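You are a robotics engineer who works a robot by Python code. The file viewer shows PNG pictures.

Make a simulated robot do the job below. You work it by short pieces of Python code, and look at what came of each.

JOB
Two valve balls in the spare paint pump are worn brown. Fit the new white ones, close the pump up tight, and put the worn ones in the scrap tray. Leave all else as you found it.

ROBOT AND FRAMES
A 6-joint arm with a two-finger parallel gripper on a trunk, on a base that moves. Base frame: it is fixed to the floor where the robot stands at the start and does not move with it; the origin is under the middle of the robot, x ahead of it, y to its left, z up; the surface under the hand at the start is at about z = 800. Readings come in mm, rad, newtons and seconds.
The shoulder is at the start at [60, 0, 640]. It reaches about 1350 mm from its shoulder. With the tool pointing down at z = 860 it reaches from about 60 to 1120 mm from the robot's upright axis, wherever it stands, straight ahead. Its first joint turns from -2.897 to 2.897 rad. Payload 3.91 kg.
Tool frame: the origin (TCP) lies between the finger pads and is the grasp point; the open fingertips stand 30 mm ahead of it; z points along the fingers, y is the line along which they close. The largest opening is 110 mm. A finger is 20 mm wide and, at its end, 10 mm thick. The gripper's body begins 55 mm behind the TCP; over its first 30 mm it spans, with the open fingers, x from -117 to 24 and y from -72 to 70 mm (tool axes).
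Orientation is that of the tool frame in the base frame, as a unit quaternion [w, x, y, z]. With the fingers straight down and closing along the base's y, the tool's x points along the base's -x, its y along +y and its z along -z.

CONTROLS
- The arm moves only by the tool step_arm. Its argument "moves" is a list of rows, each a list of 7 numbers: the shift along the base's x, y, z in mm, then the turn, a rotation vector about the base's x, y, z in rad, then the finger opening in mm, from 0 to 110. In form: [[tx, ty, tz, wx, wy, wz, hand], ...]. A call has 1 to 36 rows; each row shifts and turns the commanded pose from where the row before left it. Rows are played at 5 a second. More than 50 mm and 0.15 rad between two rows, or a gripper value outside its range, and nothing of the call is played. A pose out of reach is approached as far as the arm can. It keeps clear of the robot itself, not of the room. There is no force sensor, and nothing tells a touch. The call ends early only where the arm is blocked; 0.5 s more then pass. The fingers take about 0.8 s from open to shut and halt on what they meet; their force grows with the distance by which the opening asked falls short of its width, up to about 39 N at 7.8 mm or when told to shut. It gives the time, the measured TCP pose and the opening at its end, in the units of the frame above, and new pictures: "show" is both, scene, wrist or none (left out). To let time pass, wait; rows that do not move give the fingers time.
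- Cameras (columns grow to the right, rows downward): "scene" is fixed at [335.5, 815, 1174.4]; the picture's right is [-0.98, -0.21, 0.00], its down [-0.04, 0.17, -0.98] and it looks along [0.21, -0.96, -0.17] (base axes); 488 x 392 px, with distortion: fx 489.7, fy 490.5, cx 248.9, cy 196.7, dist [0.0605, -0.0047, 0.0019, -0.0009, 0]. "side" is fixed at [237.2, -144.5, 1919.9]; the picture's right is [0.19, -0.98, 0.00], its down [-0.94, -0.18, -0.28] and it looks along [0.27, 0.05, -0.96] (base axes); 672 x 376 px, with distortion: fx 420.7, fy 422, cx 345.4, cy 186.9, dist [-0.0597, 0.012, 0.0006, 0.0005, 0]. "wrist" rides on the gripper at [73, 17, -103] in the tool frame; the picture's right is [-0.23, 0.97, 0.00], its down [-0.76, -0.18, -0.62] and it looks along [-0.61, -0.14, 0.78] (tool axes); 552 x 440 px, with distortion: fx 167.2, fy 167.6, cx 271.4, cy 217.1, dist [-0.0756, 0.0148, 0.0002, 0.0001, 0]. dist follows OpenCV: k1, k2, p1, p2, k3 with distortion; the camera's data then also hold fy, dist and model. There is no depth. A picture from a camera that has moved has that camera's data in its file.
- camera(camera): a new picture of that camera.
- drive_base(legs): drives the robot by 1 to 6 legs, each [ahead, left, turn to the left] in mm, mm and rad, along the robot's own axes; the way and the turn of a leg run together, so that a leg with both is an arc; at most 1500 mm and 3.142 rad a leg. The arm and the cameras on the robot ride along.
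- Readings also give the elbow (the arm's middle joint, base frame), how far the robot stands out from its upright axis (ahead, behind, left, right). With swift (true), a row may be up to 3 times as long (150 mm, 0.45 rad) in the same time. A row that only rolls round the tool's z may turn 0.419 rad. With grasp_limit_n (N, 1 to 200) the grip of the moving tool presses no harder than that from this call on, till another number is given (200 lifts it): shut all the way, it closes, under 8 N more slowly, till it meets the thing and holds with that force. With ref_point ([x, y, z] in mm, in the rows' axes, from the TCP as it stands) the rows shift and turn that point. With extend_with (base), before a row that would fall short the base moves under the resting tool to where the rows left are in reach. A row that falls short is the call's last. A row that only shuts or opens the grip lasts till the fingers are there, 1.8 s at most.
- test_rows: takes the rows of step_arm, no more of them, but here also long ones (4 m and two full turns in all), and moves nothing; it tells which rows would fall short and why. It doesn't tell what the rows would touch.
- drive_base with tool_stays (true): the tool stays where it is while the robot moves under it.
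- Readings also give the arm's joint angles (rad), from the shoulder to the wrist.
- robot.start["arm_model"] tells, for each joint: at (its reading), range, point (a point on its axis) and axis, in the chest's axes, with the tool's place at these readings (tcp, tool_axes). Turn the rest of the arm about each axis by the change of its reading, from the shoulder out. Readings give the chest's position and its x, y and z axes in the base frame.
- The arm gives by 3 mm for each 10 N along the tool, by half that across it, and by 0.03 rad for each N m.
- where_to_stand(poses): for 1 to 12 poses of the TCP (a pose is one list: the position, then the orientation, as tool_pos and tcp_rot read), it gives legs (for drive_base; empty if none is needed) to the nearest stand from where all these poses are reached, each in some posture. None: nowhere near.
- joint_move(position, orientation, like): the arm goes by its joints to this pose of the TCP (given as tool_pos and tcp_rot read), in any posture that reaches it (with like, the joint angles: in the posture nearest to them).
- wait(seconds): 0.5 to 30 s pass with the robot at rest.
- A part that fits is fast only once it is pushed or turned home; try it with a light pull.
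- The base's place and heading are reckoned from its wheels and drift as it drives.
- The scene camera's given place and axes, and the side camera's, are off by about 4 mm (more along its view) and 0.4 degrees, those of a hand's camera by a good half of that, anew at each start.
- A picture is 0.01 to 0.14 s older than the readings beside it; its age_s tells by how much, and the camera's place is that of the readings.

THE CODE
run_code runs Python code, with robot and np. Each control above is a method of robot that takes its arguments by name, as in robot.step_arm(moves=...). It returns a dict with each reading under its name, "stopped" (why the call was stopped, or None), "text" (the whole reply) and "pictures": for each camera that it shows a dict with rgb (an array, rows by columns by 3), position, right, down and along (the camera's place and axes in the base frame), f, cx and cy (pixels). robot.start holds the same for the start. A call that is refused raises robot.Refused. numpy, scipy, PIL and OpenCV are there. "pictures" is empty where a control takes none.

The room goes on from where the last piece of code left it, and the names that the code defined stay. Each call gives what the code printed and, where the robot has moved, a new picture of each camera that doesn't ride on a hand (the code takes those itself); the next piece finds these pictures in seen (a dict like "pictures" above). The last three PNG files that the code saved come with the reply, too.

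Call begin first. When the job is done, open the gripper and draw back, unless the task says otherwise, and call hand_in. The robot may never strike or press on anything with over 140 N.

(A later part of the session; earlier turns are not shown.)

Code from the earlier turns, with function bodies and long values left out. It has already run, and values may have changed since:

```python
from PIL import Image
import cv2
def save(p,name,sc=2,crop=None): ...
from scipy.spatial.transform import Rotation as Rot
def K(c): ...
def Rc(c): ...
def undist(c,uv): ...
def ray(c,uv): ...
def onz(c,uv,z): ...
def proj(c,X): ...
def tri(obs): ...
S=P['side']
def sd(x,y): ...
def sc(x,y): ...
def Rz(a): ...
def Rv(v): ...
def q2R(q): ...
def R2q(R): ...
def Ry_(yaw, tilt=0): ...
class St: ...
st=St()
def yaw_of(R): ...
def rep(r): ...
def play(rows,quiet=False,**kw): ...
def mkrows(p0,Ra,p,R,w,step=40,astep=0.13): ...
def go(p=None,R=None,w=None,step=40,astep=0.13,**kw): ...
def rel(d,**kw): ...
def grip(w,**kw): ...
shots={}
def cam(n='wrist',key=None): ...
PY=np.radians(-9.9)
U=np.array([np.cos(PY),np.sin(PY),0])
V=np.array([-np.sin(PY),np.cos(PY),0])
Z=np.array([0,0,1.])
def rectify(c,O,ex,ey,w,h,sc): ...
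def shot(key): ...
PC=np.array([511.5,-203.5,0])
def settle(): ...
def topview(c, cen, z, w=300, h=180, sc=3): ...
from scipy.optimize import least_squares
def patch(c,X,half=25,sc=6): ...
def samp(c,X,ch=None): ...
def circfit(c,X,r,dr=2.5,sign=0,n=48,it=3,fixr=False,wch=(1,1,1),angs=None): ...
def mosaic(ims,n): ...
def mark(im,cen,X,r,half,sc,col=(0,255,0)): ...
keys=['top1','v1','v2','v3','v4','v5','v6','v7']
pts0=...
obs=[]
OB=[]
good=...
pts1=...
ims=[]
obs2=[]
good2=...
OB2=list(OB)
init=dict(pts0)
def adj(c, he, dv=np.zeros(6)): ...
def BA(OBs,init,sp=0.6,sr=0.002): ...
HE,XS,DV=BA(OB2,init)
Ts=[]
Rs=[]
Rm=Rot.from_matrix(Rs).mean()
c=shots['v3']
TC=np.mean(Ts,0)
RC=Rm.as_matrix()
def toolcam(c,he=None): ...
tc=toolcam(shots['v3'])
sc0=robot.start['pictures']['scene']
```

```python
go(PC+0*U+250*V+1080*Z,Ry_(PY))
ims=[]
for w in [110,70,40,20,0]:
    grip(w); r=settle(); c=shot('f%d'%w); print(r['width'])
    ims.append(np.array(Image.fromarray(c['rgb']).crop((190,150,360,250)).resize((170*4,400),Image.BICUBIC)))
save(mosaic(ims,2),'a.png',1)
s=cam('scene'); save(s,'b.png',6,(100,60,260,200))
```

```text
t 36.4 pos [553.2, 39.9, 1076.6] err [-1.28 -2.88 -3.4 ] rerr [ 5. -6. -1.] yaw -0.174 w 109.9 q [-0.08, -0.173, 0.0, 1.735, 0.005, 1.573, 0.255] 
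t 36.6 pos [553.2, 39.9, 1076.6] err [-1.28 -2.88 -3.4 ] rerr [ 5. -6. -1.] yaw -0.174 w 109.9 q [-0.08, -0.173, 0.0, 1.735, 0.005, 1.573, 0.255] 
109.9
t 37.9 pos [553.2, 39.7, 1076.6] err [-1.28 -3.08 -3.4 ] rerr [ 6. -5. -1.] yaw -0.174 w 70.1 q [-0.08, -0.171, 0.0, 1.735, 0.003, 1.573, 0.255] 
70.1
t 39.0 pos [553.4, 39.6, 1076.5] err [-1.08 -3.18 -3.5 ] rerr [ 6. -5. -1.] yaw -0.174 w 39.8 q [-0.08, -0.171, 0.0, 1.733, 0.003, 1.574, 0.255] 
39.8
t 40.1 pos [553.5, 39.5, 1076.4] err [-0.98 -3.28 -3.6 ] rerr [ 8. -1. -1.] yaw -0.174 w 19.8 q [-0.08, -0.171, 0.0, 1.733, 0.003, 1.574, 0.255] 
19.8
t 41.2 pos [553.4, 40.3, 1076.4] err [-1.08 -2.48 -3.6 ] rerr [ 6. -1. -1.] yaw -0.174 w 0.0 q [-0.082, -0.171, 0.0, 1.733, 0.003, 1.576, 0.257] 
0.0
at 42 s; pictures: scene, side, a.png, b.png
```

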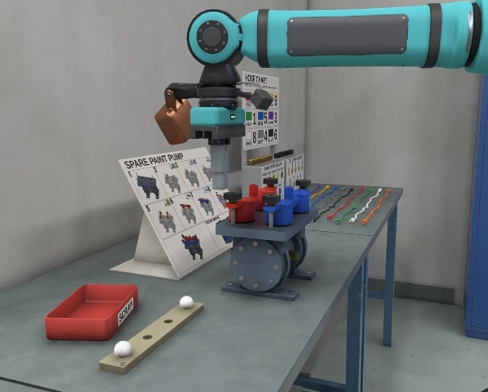

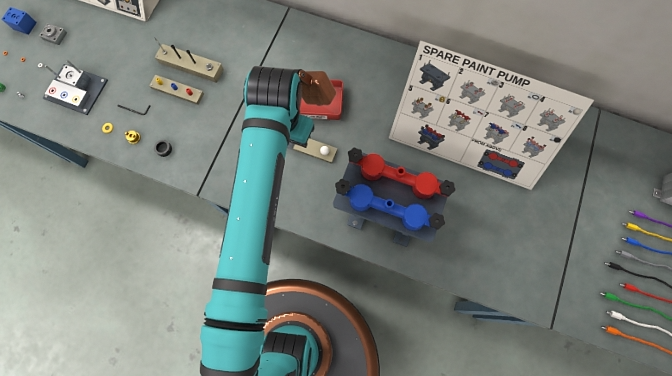

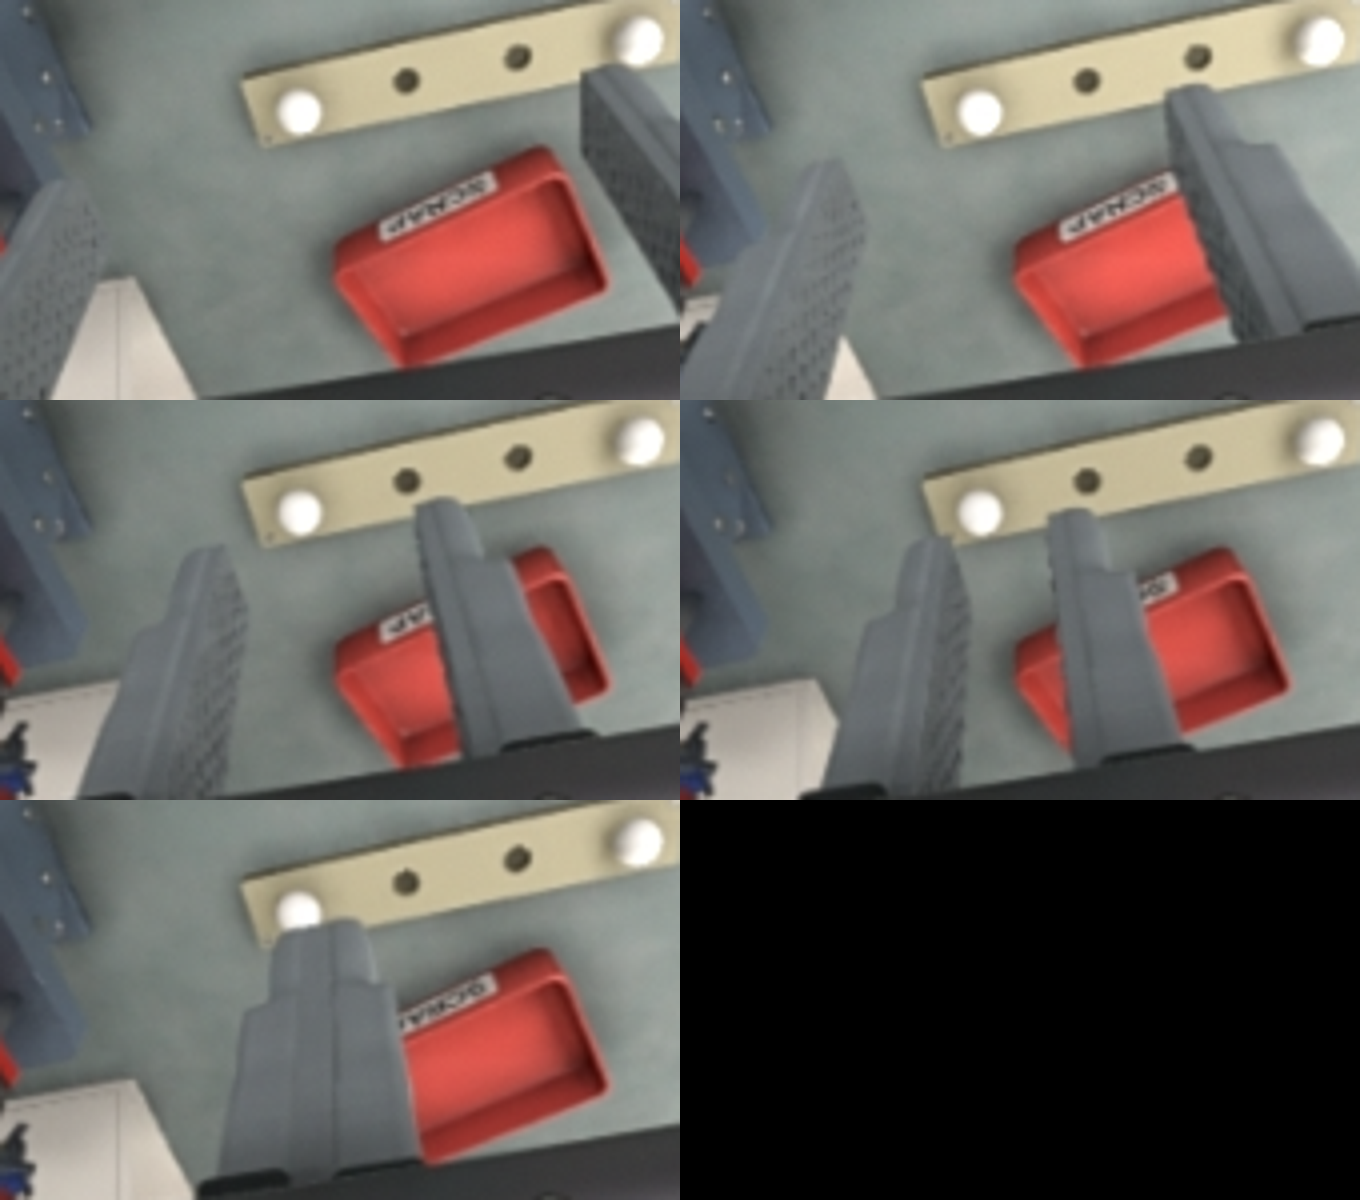

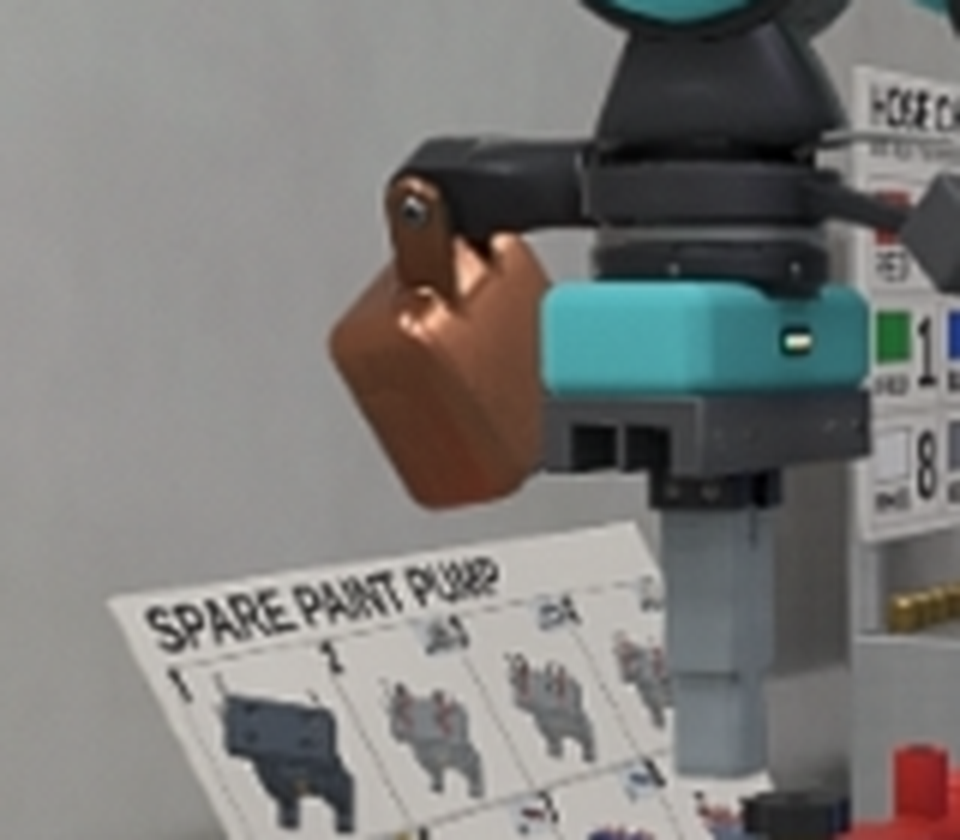

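```python
def shiftcam(c,d):
    e=dict(c); e['position']=np.array(c['position'])+d; return e
def fz(x,y): return (190+(x+.5)/4-.5,150+(y+.5)/4-.5)
print(tri([(shiftcam(tc,np.array([0,-w/2,0])),fz(*uv)) for w,uv in [(109.9,(582,73)),(70.1,(486,92)),(39.8,(415,107)),(19.8,(368,116))]]))
print(tri([(shiftcam(tc,np.array([0,w/2,0])),fz(*uv)) for w,uv in [(109.9,(78,176)),(70.1,(161,158)),(39.8,(223,144)),(19.8,(269,135))]]))
def z10(x,y): return (205+(x+.5)/10-.5,165+(y+.5)/10-.5)
def z8(x,y): return (35+(x+.5)/8-.5,270+(y+.5)/8-.5)
so=[(XS['kRL'],z10(279,277)),(XS['kBL'],z10(664,302)),(XS['kRR'],z10(655,136)),(XS['kBR'],z10(985,149)),(XS['pR'],z10(485,196)),(XS['pB'],z10(839,217)),(XS['h1'],z8(900,537)),(XS['h2'],z8(1067,410))]
def fitcam(c,so,sp=4,sr=0.007):
    f=lambda x: np.r_[np.concatenate([(proj(adj(c,x),X)-uv)/0.25 for X,uv in so]),x[:3]/sp,x[3:]/sr]
    s=least_squares(f,np.zeros(6),x_scale=[1,1,1,.001,.001,.001]); print(s.x[:3],s.x[3:]*1000,s.fun[:-6]*.25); return s.x
HS=fitcam(sc0,so)
SC=adj(sc0,HS)
so2=[(XS['kRL'],sd(500,540)),(XS['kBL'],sd(451,666)),(XS['kRR'],sd(871,670)),(XS['kBR'],sd(829,804)),(XS['pR'],sd(682,603)),(XS['pB'],sd(637,734)),(XS['h1'],sd(211,467)),(XS['h2'],sd(294,497))]
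HD=fitcam(S,so2); SD=adj(S,HD)
def zat(c,uv,xy):
    o,d=ray(c,uv); t=(np.array(xy[:2])-o[:2])@d[:2]/(d[:2]@d[:2]); X=o+t*d; return X[2],np.linalg.norm(X[:2]-xy[:2])
kb=XS['kBL']; tow=np.array(SC['position'])-kb; tow[2]=0; tow/=np.linalg.norm(tow)
print('knob head bottom',zat(SC,z10(664,378),kb+16*tow))
print('hub bottom',zat(SC,z10(664,411),kb+8*tow))
print('stud foot',zat(SC,z10(661,636),kb+3*tow))
print('ear top',zat(SC,z10(640,425),kb+12*V), 'ear bottom',zat(SC,z10(640,460),kb+12*V))
print('cyl bottom',zat(SC,z10(740,605),XS['cBL']+26*tow))
print('balls',tri([(SC,z8(703,633)),(SD,sd(125,432))]),tri([(SC,z8(1212,258)),(SD,sd(378,522))]))
print('tray',[tri([(SC,z8(*a)),(SD,sd(*b))]) for a,b in [((85,380),(234,235)),((395,115),(451,242)),((820,120),(444,376)),((590,392),(222,368))]])
s=cam('scene'); s=adj(s,HS)
print('tip',zat(s,(100+712/6,60+777/6),np.array(st.last['tool_pos'])+10*V), st.last['tool_pos'])
print('strip corner',onz(SC,z8(712,778),815), zat(SC,z8(712,838),onz(SC,z8(712,778),815)))
```

```text
(array([ 8.82,  1.26, 27.62]), [0.0, 0.0, 0.1, 0.1])
(array([ 9.63, -0.81, 27.45]), [0.1, 0.3, 0.3, 0.2])
[-1.7  -1.06  7.35] [-1.    0.51  3.74] [-0.25 -0.04 -0.   -0.03  0.16 -0.3  -0.08  0.06 -0.01  0.32  0.08  0.12  0.07 -0.18  0.02  0.07]
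[-0.28 -2.67  6.83] [-7.22  2.06  5.72] [ 0.1  -0.37 -0.18  0.   -0.17  0.13 -0.23 -0.23  0.37  0.26  0.07 -0.01 -0.05  0.18  0.11  0.06]
knob head bottom (np.float64(1005.5848023572937), np.float64(0.06654044979136721))
hub bottom (np.float64(997.7902707424983), np.float64(0.0922340404368062))
stud foot (np.float64(953.327832228483), np.float64(0.30731916681466004))
ear top (np.float64(995.7518749324561), np.float64(0.3845225189827224)) ear bottom (np.float64(989.0849474762475), np.float64(0.36359336473980375))
cyl bottom (np.float64(955.0518799671702), np.float64(0.5538983253077836))
balls (array([667.83, 177.94, 825.27]), [0.3, 0.3]) (array([634.77, -10.25, 825.38]), [0.0, 0.0])
tray [(array([823.99, 132.78, 842.72]), [0.1, 0.1]), (array([846.85, -21.34, 841.78]), [0.6, 0.6]), (array([743.16, -36.03, 841.92]), [0.2, 0.2]), (array([721.25, 117.94, 841.59]), [0.1, 0.1])]
tip (np.float64(1047.3207368944281), np.float64(2.6302192955681845)) [553.4, 40.3, 1076.4]
strip corner [650.92 208.63 815.  ] (np.float64(803.7269418431058), np.float64(0.40106363902670533))
at 42 s; pictures: none, as the robot has not moved
```

```python
PC2=(XS['pR']+XS['pB'])/2; 
d=(XS['kBL']-XS['kBR'])+(XS['kRL']-XS['kRR'])+(XS['cBL']-XS['cBR'])+(XS['cRL']-XS['cRR']); print(np.degrees(np.arctan2(-d[0],d[1])),PC2)
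def W(k): return adj(shots[k],HE,DV.get(k,np.zeros(6)))
ims=[patch(W(k),XS[n],25,7) for n,k in [('kBL','v5'),('kBR','v6'),('kRL','v4'),('kRR','v4'),('kRL','v5'),('kRR','v6')]]
for im in ims:
    cv2.line(im,(0,175),(350,175),(0,255,0),1); cv2.line(im,(175,0),(175,350),(0,255,0),1); cv2.circle(im,(175,175),18*7,(0,255,0),1)
save(mosaic(ims,3),'a.png',1)
print([ (onz(SD,uv,803.5)-PC)@np.c_[U,V] for uv in [(198,197),(552,328),(288,10),(600,108)]])
st.yaw=PY
T=XS['kBL']*[1,1,0]+1075*Z
go(T,Ry_(PY),w=50)
for d in [(0,0,0),(0,0,0),(1,0,0),(1,0,0),(1,0,0),(-1,0,0),(-1,0,0),(-1,0,0),(0,1,0),(0,1,0),(0,-1,0),(0,-1,0),(0,0,-1),(0,0,-1),(0,0,1),(0,0,1)]:
    r=rel(d,quiet=True); c=cam(); cp=c['position']-Rc(c).T@RC.T@TC
    print(d,r['t'],np.array(r['tool_pos'])-T,cp-T,np.round(Rot.from_matrix(q2R(r['tcp_rot'])@st.R.T).as_rotvec()*1000))
```

```text
-9.924649393045327 [ 510.14 -204.68 1017.07]
[array([-152.54,  490.73]), array([-147.76, -502.42]), array([493.5 , 494.07]), array([ 508.42, -499.77])]
t 43.2 pos [489.5, -93.8, 1073.8] err [-0.34 -3.93 -1.2 ] rerr [ 2. -0. -1.] yaw -0.174 w 50.3 q [0.216, -0.262, 0.0, 1.815, 0.003, 1.587, -0.044] 
(0, 0, 0) 43.5 [-0.34 -3.93 -1.2 ] [-1.09 -4.47 -2.  ] [ 2. -0. -1.]
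(0, 0, 0) 43.8 [-0.24 -3.93 -1.2 ] [-0.99 -4.48 -2.  ] [ 2. -0. -1.]
(1, 0, 0) 44.3 [ 0.36 -4.73 -0.5 ] [ 2.52 -5.02 -0.01] [ 2. -0. -1.]
(1, 0, 0) 44.8 [ 3.56 -2.93 -1.4 ] [ 1.96 -4.05 -1.94] [ 2. -0. -1.]
(1, 0, 0) 45.3 [ 3.76 -3.33  1.4 ] [ 3.49 -3.52  1.03] [ 2. -0. -1.]
(-1, 0, 0) 45.8 [ 4.16 -3.03  0.6 ] [ 2.56 -3.22 -0.02] [ 2. -0. -1.]
(-1, 0, 0) 46.5 [ 1.46 -3.43  1.1 ] [ 2.37 -4.38  0.38] [ 2. -0. -1.]
(-1, 0, 0) 47.0 [ 2.26 -2.03  0.5 ] [ 1.43 -2.96  0.84] [ 2. -0. -1.]
(0, 1, 0) 47.4 [ 0.26 -1.53  1.3 ] [-0.71 -1.69  0.41] [ 2. -0. -1.]
(0, 1, 0) 48.0 [ 0.76 -1.13 -0.2 ] [ 0.48 -1.61 -0.8 ] [ 2. -0. -1.]
(0, -1, 0) 48.5 [ 0.16 -2.03 -0.6 ] [ 0.07 -2.31 -0.59] [ 2. -0. -1.]
(0, -1, 0) 49.0 [ 0.46 -1.63 -0.4 ] [ 1.19 -3.27  0.26] [ 2. -0. -1.]
(0, 0, -1) 49.3 [ 0.36 -1.63 -0.3 ] [ 1.02 -3.27  0.37] [ 2. -0. -1.]
(0, 0, -1) 49.8 [ 1.06 -3.33 -1.2 ] [ 0.61 -2.4  -0.82] [ 2. -0. -1.]
(0, 0, 1) 50.3 [ 0.86 -2.83 -1.2 ] [ 0.81 -3.59 -0.85] [ 2. -0. -1.]
(0, 0, 1) 50.7 [ 0.96 -2.13 -0.4 ] [ 0.63 -1.16 -0.35] [ 2. -0. -1.]
at 51 s; pictures: scene, side, a.png
```

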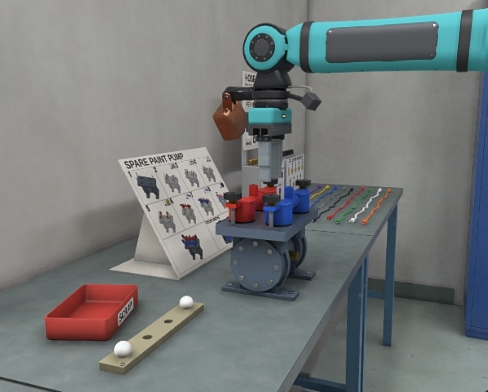

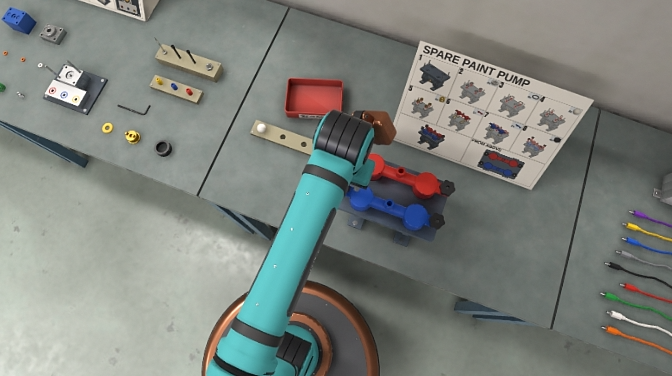

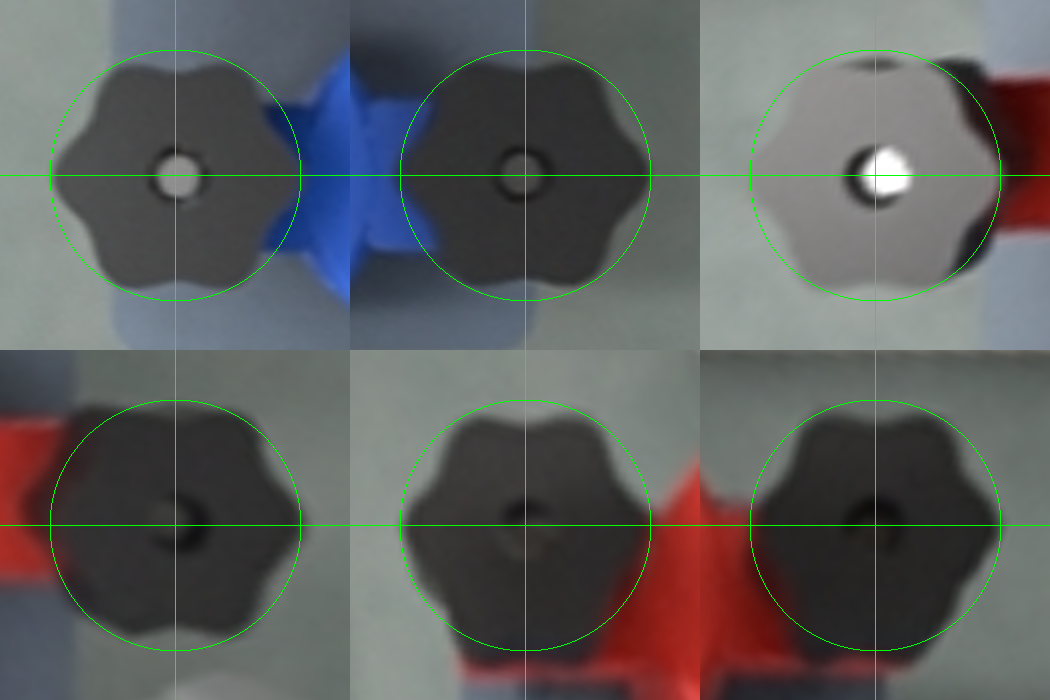

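```python
st.p=st.p+np.array([-0.2,-2.0,0])
def meas(key=None):
    c=cam(); Rt=Rc(c).T@RC.T; cp=c['position']-Rt@TC
    tp=np.array(st.last['tool_pos'],float); tR=q2R(st.last['tcp_rot'])
    p=(cp+tp)/2; R=Rot.from_matrix([Rt,tR]).mean().as_matrix()
    d=dict(c); d['position']=p+R@TC; d['right'],d['down'],d['along']=(R@RC).T; d=adj(d,HE); d['tp']=p; d['tR']=R
    if key: M[key]=d
    return d
M={}
def goy(p=None,yaw=None,w=None,step=40,astep=0.13,**kw):
    # fingers straight down, continuous yaw
    p=st.p if p is None else np.array(p,float); yaw=st.yaw if yaw is None else yaw; w=st.w if w is None else w
    d=p-st.p; a=yaw-st.yaw
    n=max(1,int(np.ceil(max(np.linalg.norm(d)/step,abs(a)/astep)-1e-9)))
    y0=st.yaw
    try: r=play([list(d/n)+[0,0,a/n,w]]*n,**kw)
    except RuntimeError:
        q=st.last['joint angles']; st.yaw=-(q[0]+q[6]); raise
    st.yaw=yaw; return r
def fine(T,tol=0.8,n=4,gain=0.8,axes=(1,1,1)):
    T=np.array(T,float)
    for i in range(n+1):
        c=meas(); e=(T-c['tp'])*axes
        if np.abs(e).max()<tol or i==n: break
        rel(e*gain,quiet=True); 
    print('fine',i,'err',c['tp']-T,'cmd-T',st.p-T,'rot',np.round(Rot.from_matrix(c['tR']@Ry_(st.yaw).T).as_rotvec()*1000))
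    return c
def xy(X,z): return np.array([X[0],X[1],z],float)
def wcrop(c,name,sc=6,box=(190,120,370,270)): save(c,name,sc,box)
def scrop(X,name,half=30,sc=12):
    s=adj(cam('scene'),HS); u,v=proj(s,X); u=int(u);v=int(v)
    save(s,name,sc,(u-half,v-half,u+half,v+half)); return s
D2R=np.pi/180
goy(xy(XS['kBL'],1075),PY-150*D2R,50)
c=fine(xy(XS['kBL'],1075))
print('knob in tool',c['tR'].T@(XS['kBL']-c['tp']))
goy(xy(st.p,1031.5),step=15); c=fine(xy(XS['kBL'],1031.5)); wcrop(c,'a.png'); scrop(XS['kBL'],'b.png');
```

```text
t 55.3 pos [490.7, -91.2, 1076.2] err [ 0.86 -1.33  1.2 ] rerr [-3.  6. -1.] yaw -2.792 w 50.3 q [0.206, -0.26, 0.0, 1.812, -0.003, 1.592, 2.588] 
fine 0 err [ 0.77 -0.63  0.58] cmd-T [-0.  0. -0.] rot [-3.  6. -2.]
knob in tool [-0.12 -0.93 58.4 ]
t 56.3 pos [490.1, -87.8, 1031.4] err [ 0.26  2.07 -0.1 ] rerr [-1.  6. -1.] yaw -2.792 w 50.3 q [0.204, -0.265, 0.0, 1.895, -0.003, 1.515, 2.588] 
fine 4 err [0.08 0.77 0.03] cmd-T [ 0.28  1.09 -0.72] rot [-2.  6.  0.]
at 58 s; pictures: scene, side, a.png, b.png
```

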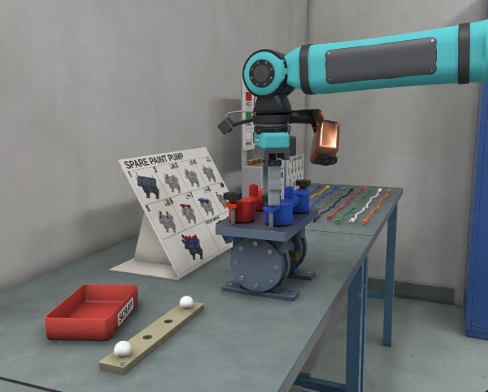

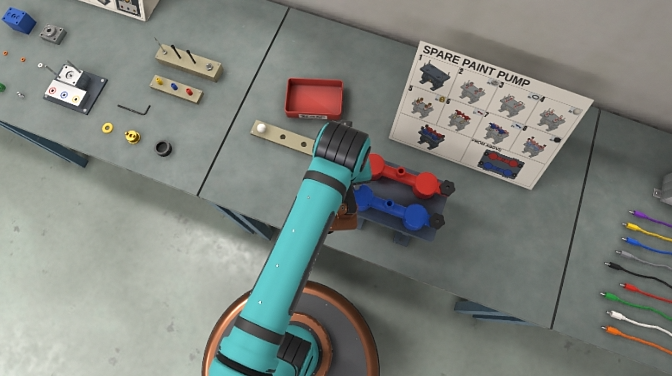

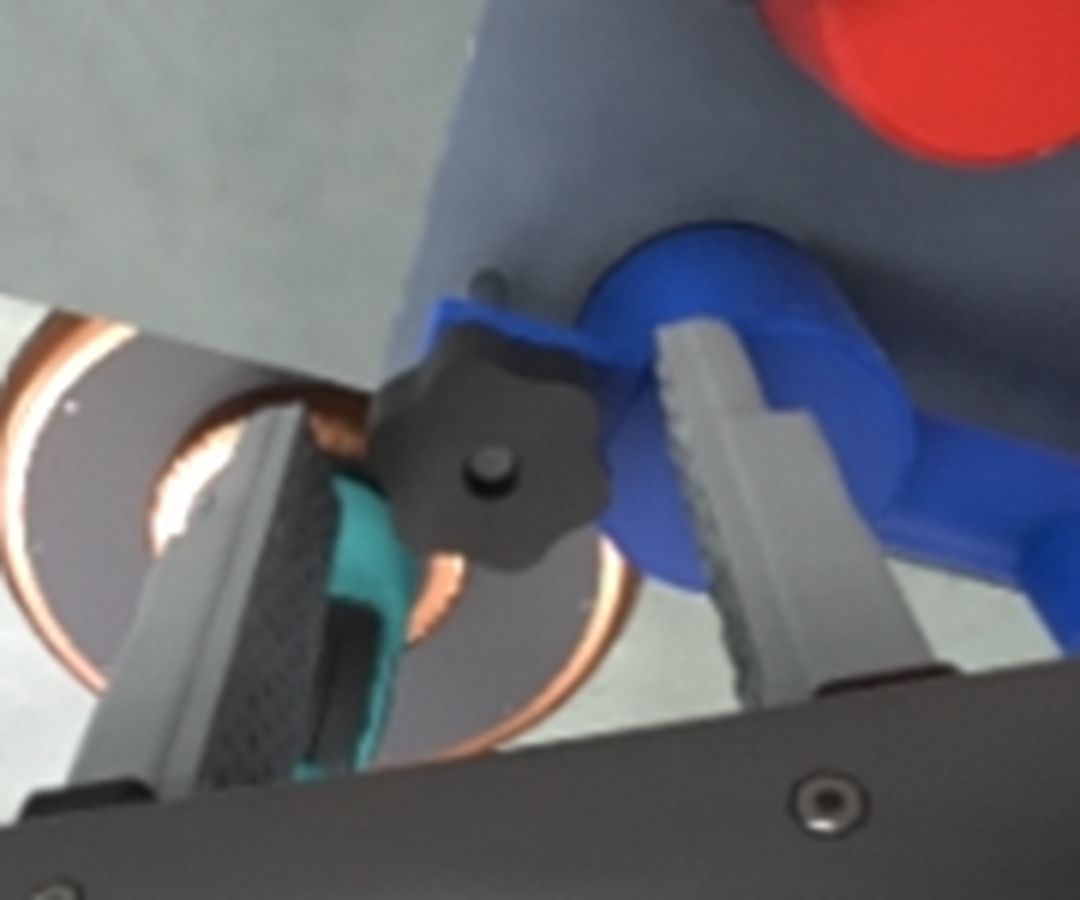

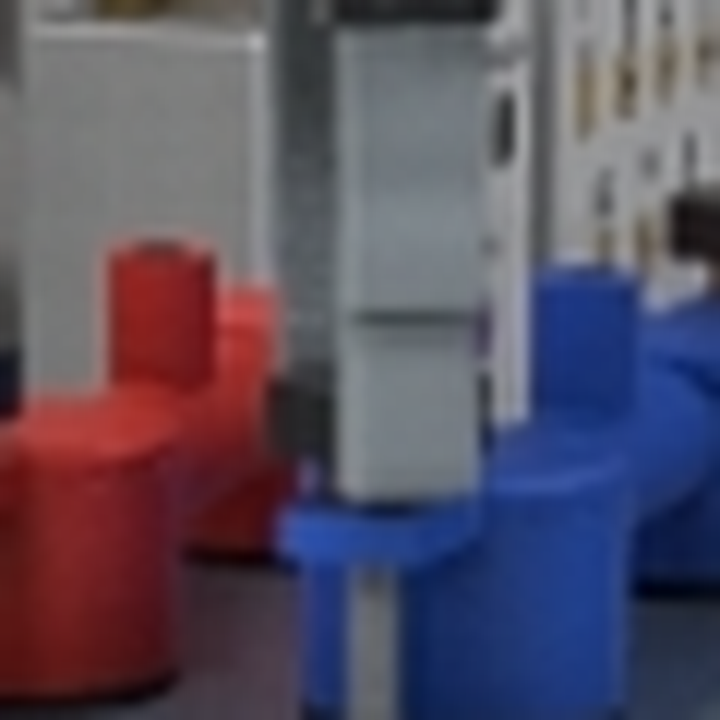

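```python
def intool(c,zt,half=30,sc=10):
    # view of plane z_tool=zt ; image right=+y tool, up=+x tool
    t=toolcam(c); return rectify(t,np.array([half,-half,zt]),np.array([0,1.,0]),np.array([-1.,0,0]),2*half,2*half,sc)
def cross(im,r=None,sc=10):
    im=im.copy(); h=im.shape[0]//2
    cv2.line(im,(0,h),(2*h,h),(0,255,0),1); cv2.line(im,(h,0),(h,2*h),(0,255,0),1)
    for rr in np.atleast_1d(r) if r is not None else []: cv2.circle(im,(h,h),int(rr*sc),(0,255,0),1,cv2.LINE_AA)
    return im
grip(0); settle(); c1=meas(); print(c1['tp'])
for i in range(3):
    goy(yaw=st.yaw+20*D2R,astep=0.06)
c2=meas(); print(c2['tp'])
save(np.hstack([cross(intool(c1,14.3),18),cross(intool(c2,14.3),18)]),'a.png',1); scrop(XS['kBL'],'b.png');
```

```text
t 58.8 pos [490.0, -90.1, 1031.1] err [-0.12 -1.32  0.32] rerr [-3.  6. -1.] yaw -2.792 w 34.7 q [0.202, -0.265, 0.0, 1.895, -0.003, 1.513, 2.588] 
[ 489.87  -89.88 1031.04]
t 61.1 pos [489.9, -89.9, 1031.2] err [-0.22 -1.12  0.42] rerr [-8.  4. -6.] yaw -2.447 w 34.7 q [0.201, -0.265, 0.0, 1.895, -0.005, 1.511, 2.244] 
t 62.6 pos [489.7, -89.7, 1031.2] err [-0.42 -0.92  0.42] rerr [-5.  1. -6.] yaw -2.099 w 34.7 q [0.202, -0.267, 0.0, 1.897, -0.007, 1.51, 1.897] 
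t 64.3 pos [489.5, -89.6, 1031.3] err [-0.62 -0.82  0.52] rerr [-6. -2. -1.] yaw -1.745 w 34.7 q [0.202, -0.267, 0.0, 1.897, -0.005, 1.508, 1.541] 
[ 488.78  -88.92 1031.72]
at 64 s; pictures: scene, side, a.png, b.png
```

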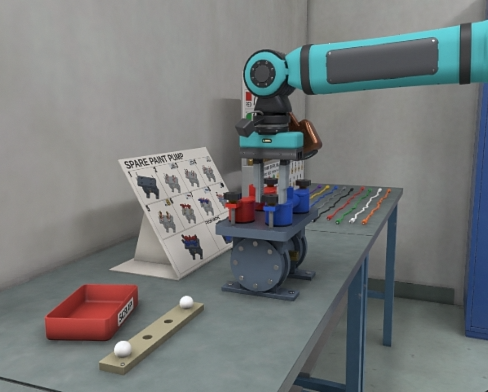

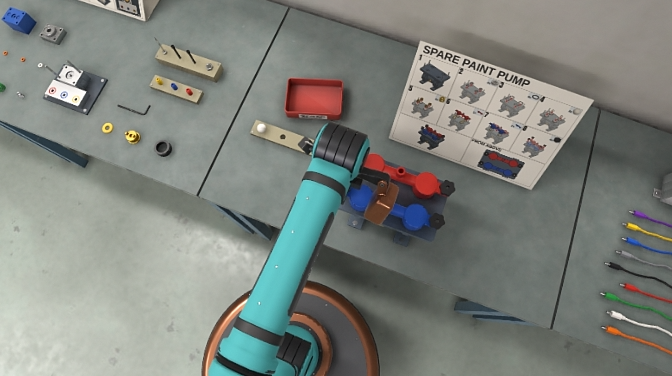

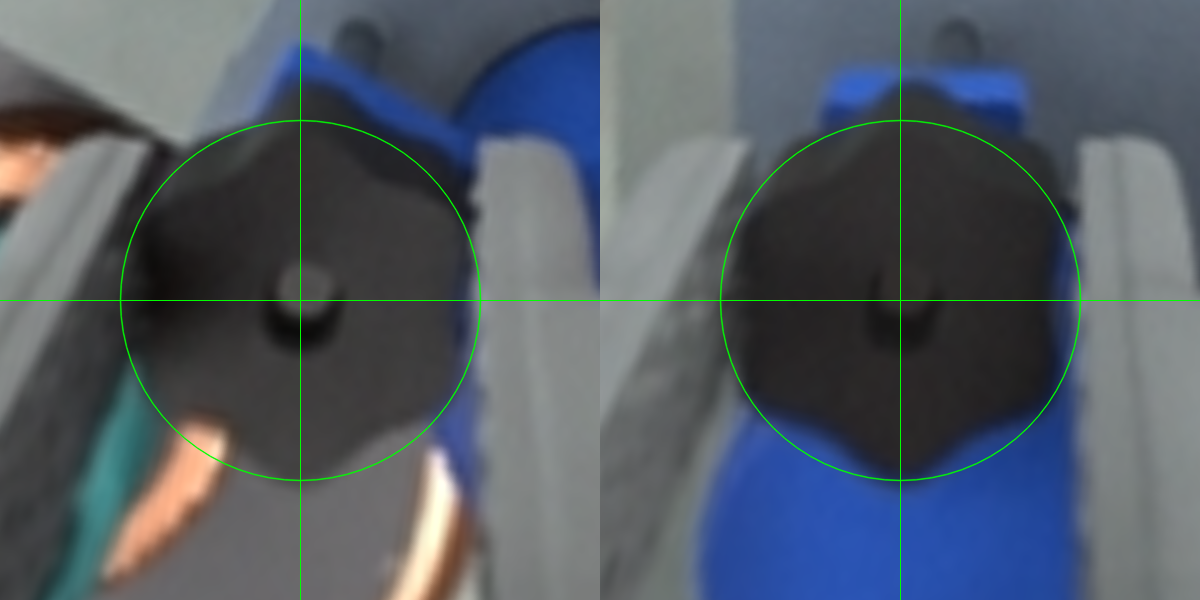

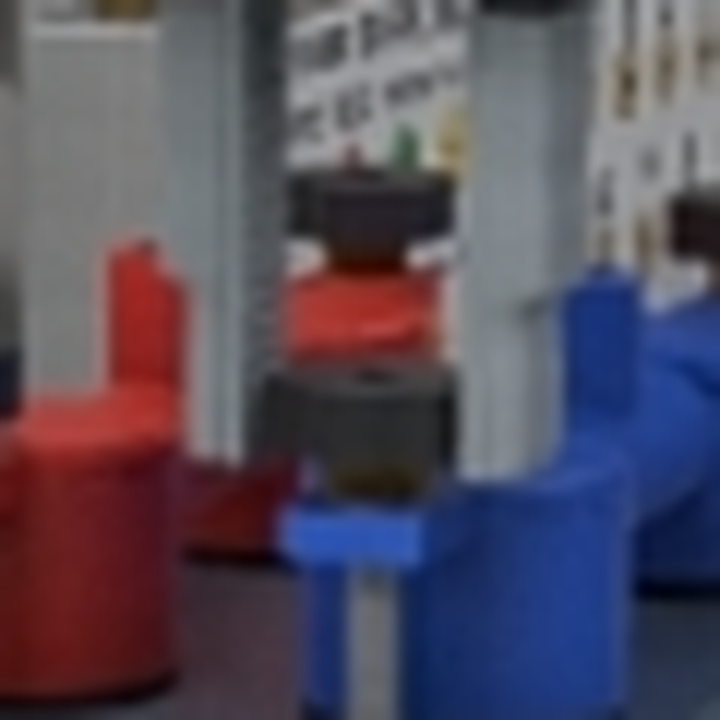

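```python
ims=[]
for i in range(4):
    goy(st.p+[0,0,0.3],yaw=st.yaw+60*D2R,astep=0.13); c=meas(); print(c['tp']); ims.append(cross(intool(c,14.3,25,7),18,7))
save(mosaic(ims,4),'a.png',1)
z0=meas()['tp']; rel([0,0,4]); settle(); print(meas()['tp']-z0); scrop(XS['kBL'],'b.png'); rel([0,0,-4]);
```

```text
t 66.5 pos [488.6, -88.8, 1031.3] err [-1.52 -0.02  0.22] rerr [ 1. -4. -1.] yaw -0.698 w 34.7 q [0.204, -0.269, 0.0, 1.899, 0.0, 1.508, 0.492] 
[ 488.48  -88.94 1031.68]
t 68.7 pos [489.0, -90.1, 1031.7] err [-1.12 -1.32  0.32] rerr [-3.  4.  1.] yaw 0.352 w 34.7 q [0.204, -0.265, 0.0, 1.895, -0.002, 1.515, -0.557] 
[ 488.91  -89.7  1032.12]
t 70.9 pos [489.4, -90.4, 1031.9] err [-0.72 -1.62  0.22] rerr [-1.  2. -3.] yaw 1.395 w 34.7 q [0.206, -0.267, 0.0, 1.895, -0.002, 1.513, -1.602] 
[ 489.36  -90.51 1032.5 ]
t 73.1 pos [489.9, -89.3, 1033.1] err [-0.22 -0.52  1.12] rerr [ 0. -0. -1.] yaw 2.444 w 34.7 q [0.206, -0.265, 0.0, 1.895, -0.002, 1.511, -2.649] 
[ 489.82  -89.24 1033.05]
t 73.5 pos [489.9, -89.3, 1033.1] err [-0.22 -0.52 -2.88] rerr [ 1.  2. -1.] yaw 2.444 w 34.7 q [0.206, -0.265, 0.0, 1.895, -0.002, 1.511, -2.651] 
[ 0.03 -0.03 -0.  ]
t 74.4 pos [489.9, -89.3, 1033.1] err [-0.22 -0.52  1.12] rerr [ 1.  2. -1.] yaw 2.444 w 34.7 q [0.206, -0.267, 0.0, 1.895, -0.002, 1.511, -2.649]
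at 74 s; pictures: scene, side, a.png, b.png
```

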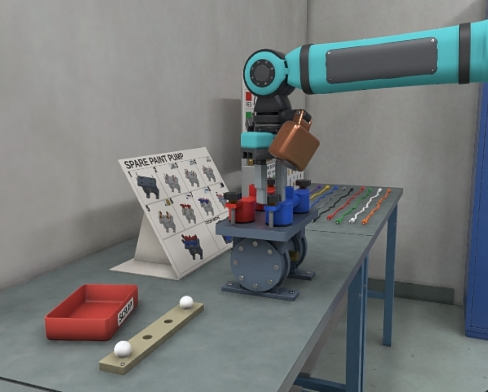

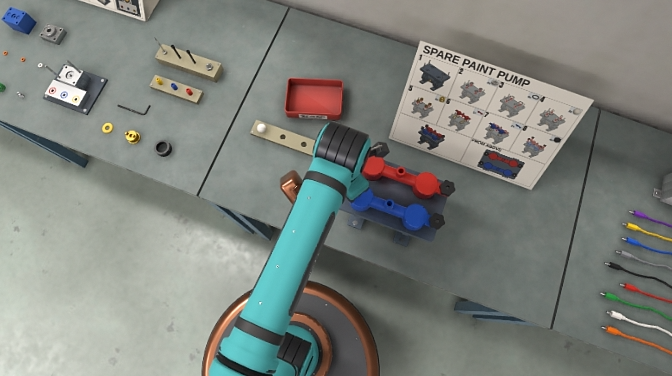

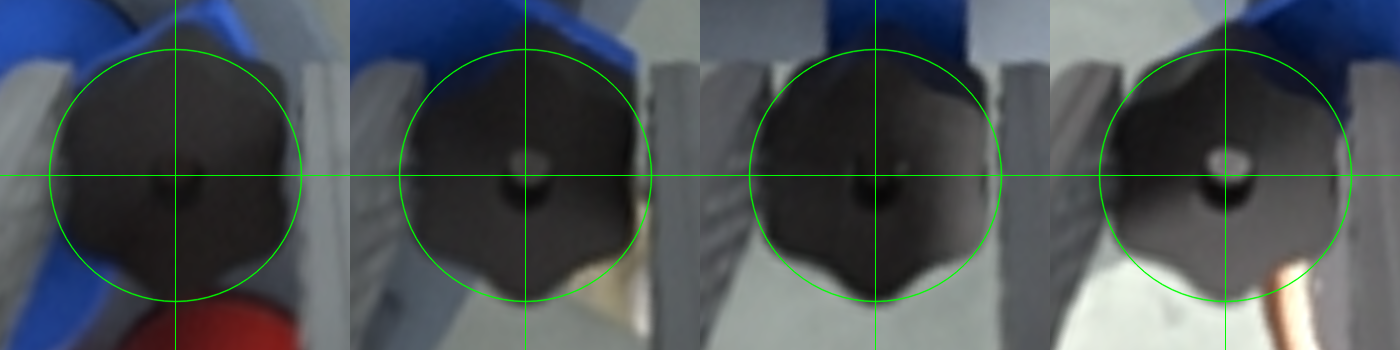

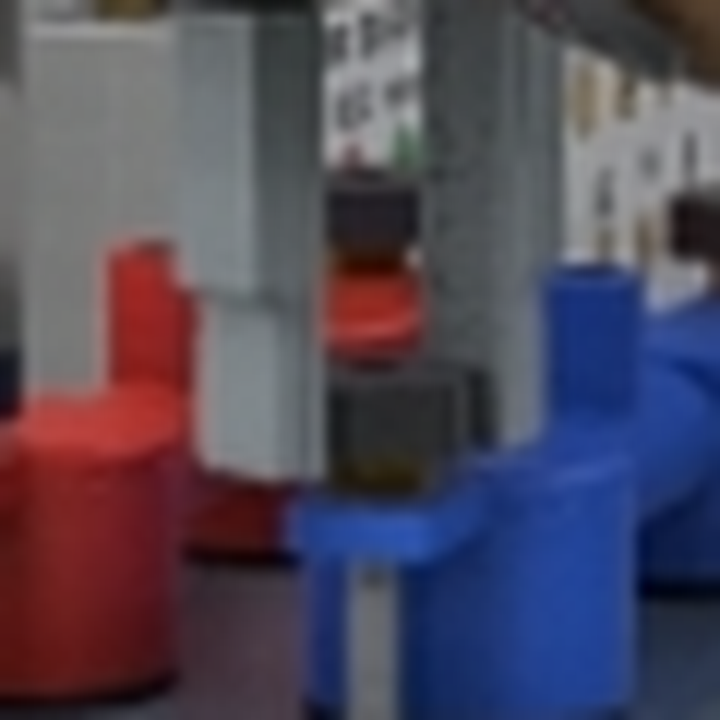

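```python
def roll(dyaw,rate=0.35,w=None,**kw):
    n=int(np.ceil(abs(dyaw)/rate)); w=st.w if w is None else w
    try: r=play([[0,0,0,0,0,dyaw/n,w]]*n,**kw)
    except RuntimeError:
        q=st.last['joint angles']; st.yaw=-(q[0]+q[6]); raise
    st.yaw+=dyaw; return r
def pulltest(h=5):
    settle(); z0=meas()['tp'][2]; rel([0,0,h],quiet=True); settle(); z1=meas()['tp'][2]
    return z0,z1-z0
turned={'kBL':300}
def unstroke(n,ang=300,rise=1.7):
    grip(48,quiet=True); roll(-ang*D2R,quiet=True); settle()
    c=meas(); e=XS[n][:2]-c['tp'][:2]
    grip(0,quiet=True); 
    goy(st.p+[0,0,rise],st.yaw+ang*D2R,astep=0.145,quiet=True); turned[n]=turned.get(n,0)+ang
    z0,dz=pulltest(); c=meas()
    print(n,turned[n],'e',e,'z',round(z0,1),'cmd',round(st.p[2]-5,1),'pull',round(dz,1),'w',st.last['width'],'t',st.last['t'])
    if dz<2.5: rel([0,0,-5],quiet=True); return False,c
    return True,c
ims=[]
for i in range(2):
    free,c=unstroke('kBL'); ims.append(cross(intool(c,14.3,25,7),18,7))
    if free: break
save(mosaic(ims,4),'a.png',1); scrop(XS['kBL'],'b.png');
```

```text
kBL 600 e [-0.28 -0.67] z 1033.1 cmd 1033.7 pull -0.0 w 34.8 t 89.5
kBL 900 e [-1.32  0.21] z 1032.2 cmd 1035.4 pull 0.0 w 34.9 t 105.2
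at 106 s; pictures: scene, side, a.png, b.png
```

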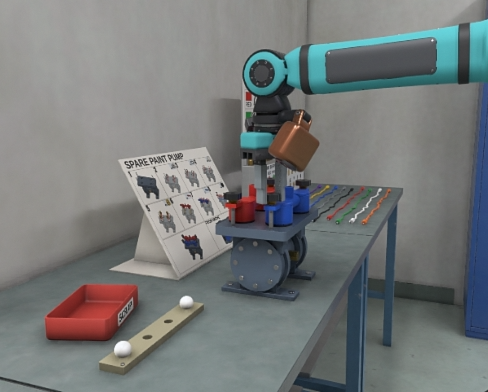

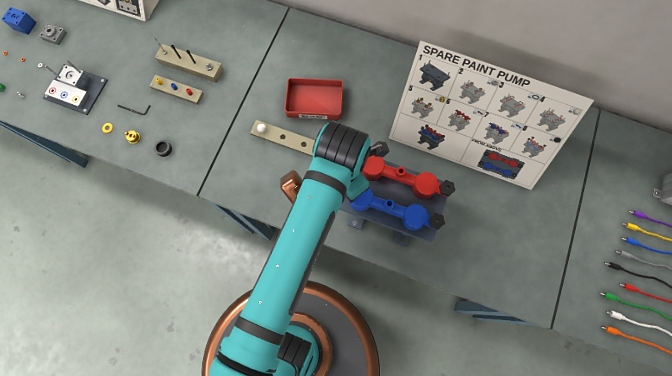

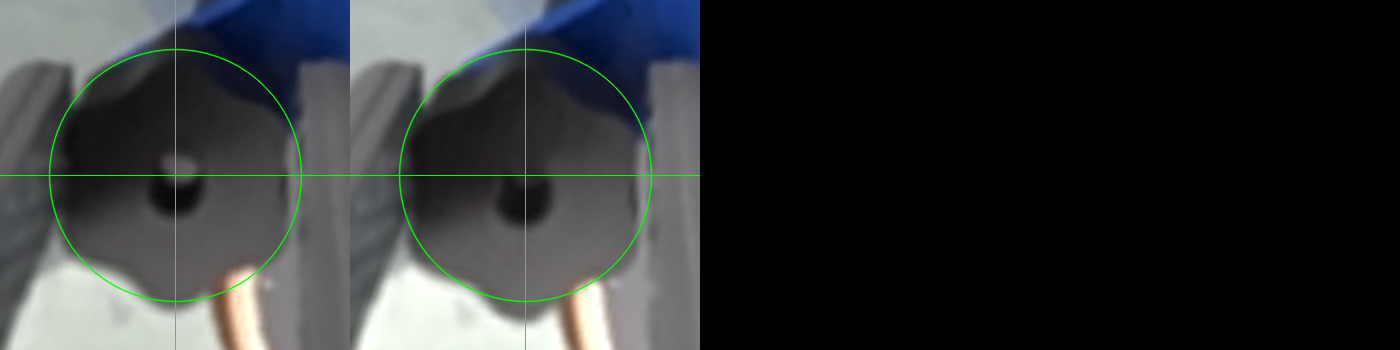

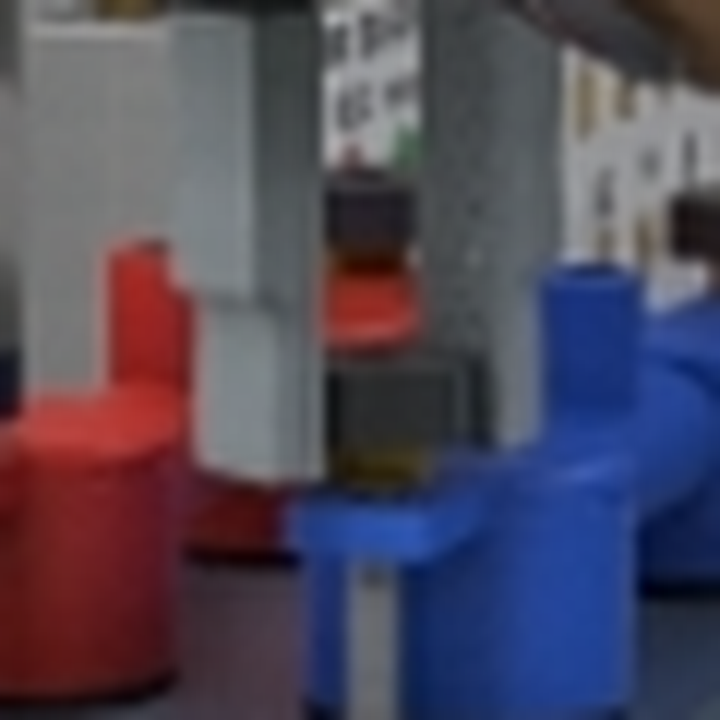

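```python
PITCH=1.4
def unstroke(n,ang=300,y0=None):
    grip(48,quiet=True); roll((y0-st.yaw) if y0 is not None else -ang*D2R,quiet=True); settle()
    T=xy(XS[n],1031.5+PITCH*turned.get(n,0)/360)
    c=fine(T,tol=0.9,n=3); zs=c['tp'][2]
    grip(0,quiet=True); 
    roll(20*D2R,rate=0.12,quiet=True); roll((ang/2-20)*D2R,rate=0.25,quiet=True); rel([0,0,PITCH*ang/360],quiet=True); roll(ang/2*D2R,rate=0.25,quiet=True); turned[n]=turned.get(n,0)+ang
    z0,dz=pulltest(); c=meas()
    print(n,turned[n],'zs',round(zs,1),'z',round(z0,1),'cmd',round(st.p[2]-5,1),'pull',round(dz,1),'w',st.last['width'],'t',st.last['t'])
    if dz<2.5: rel([0,0,-5],quiet=True); return False,c
    return True,c
ims=[]
for i in range(3):
    free,c=unstroke('kBL'); ims.append(cross(intool(c,14.3,25,7),18,7))
    if free: break
save(mosaic(ims,4),'a.png',1); scrop(XS['kBL'],'b.png');
```

```text
fine 2 err [ 0.15  0.69 -0.77] cmd-T [-0.26  0.12  5.06] rot [-7.  4.  4.]
kBL 1200 zs 1034.2 z 1036.0 cmd 1041.2 pull -0.3 w 34.9 t 120.8
fine 1 err [0.41 0.8  0.56] cmd-T [-0.65  0.54  3.74] rot [-8.  3.  2.]
kBL 1500 zs 1036.7 z 1037.6 cmd 1041.1 pull 4.3 w 34.9 t 135.4
at 135 s; pictures: scene, side, a.png, b.png
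```

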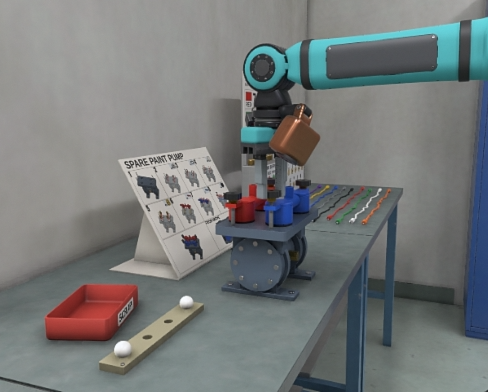

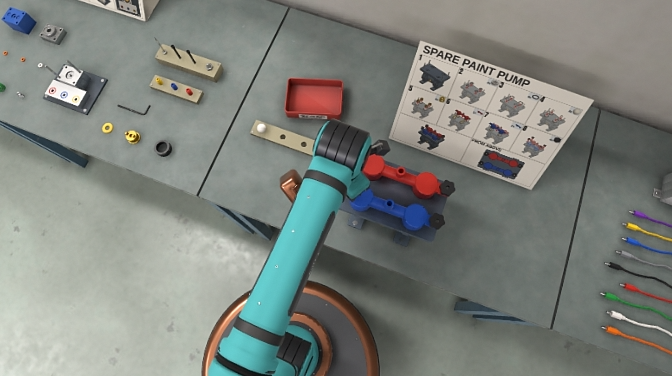

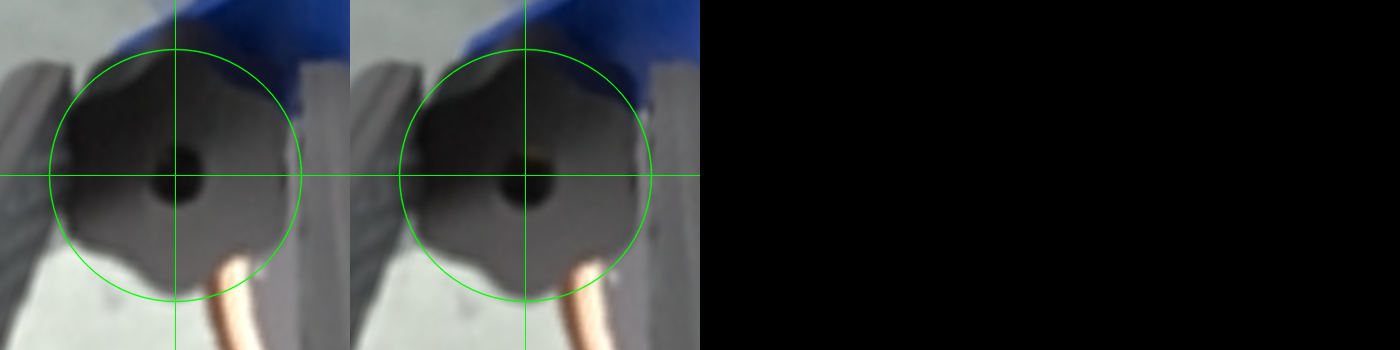

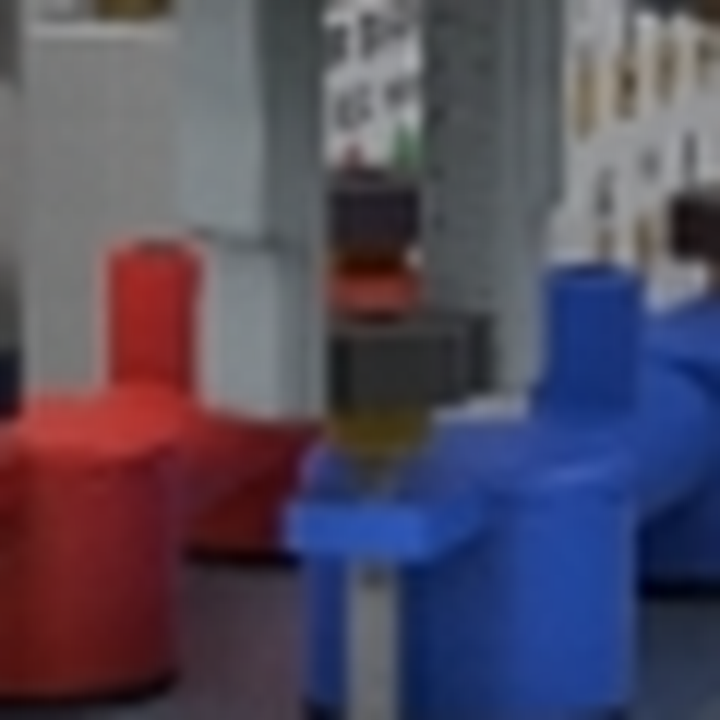

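```python
print(meas()['tp'])
rel([0,0,15],step=5); c=meas(); print(c['tp']); scrop(XS['kBL'],'b.png')
rel([0,0,25],step=15); c=meas(); print(c['tp'])
roll(PY+90*D2R-st.yaw); settle(); c=meas('kBLheld'); print(c['tp']); wcrop(c,'a.png'); scrop(XS['kBL']+20*Z,'c.png',40,10);
```

```text
[ 490.29  -90.55 1041.89]
t 136.5 pos [491.4, -89.6, 1056.6] err [ 2.2  -0.26 -4.48] rerr [-0.  0.  9.] yaw 2.454 w 34.9 q [0.204, -0.264, 0.0, 1.848, -0.002, 1.555, -2.658] 
[ 490.78  -89.32 1055.88]
t 137.3 pos [489.5, -88.2, 1080.8] err [ 0.3   1.14 -5.28] rerr [-1. -2.  9.] yaw 2.454 w 34.9 q [0.202, -0.264, 0.0, 1.803, -0.002, 1.599, -2.656] 
[ 489.7   -87.71 1080.68]
t 138.5 pos [488.6, -88.4, 1082.2] err [-0.6   0.94 -3.88] rerr [ 2.  1. 10.] yaw 1.408 w 34.9 q [0.204, -0.262, 0.0, 1.801, 0.002, 1.602, -1.613] 
[ 489.36  -89.05 1082.03]
at 139 s; pictures: scene, side, b.png, a.png, c.png
```

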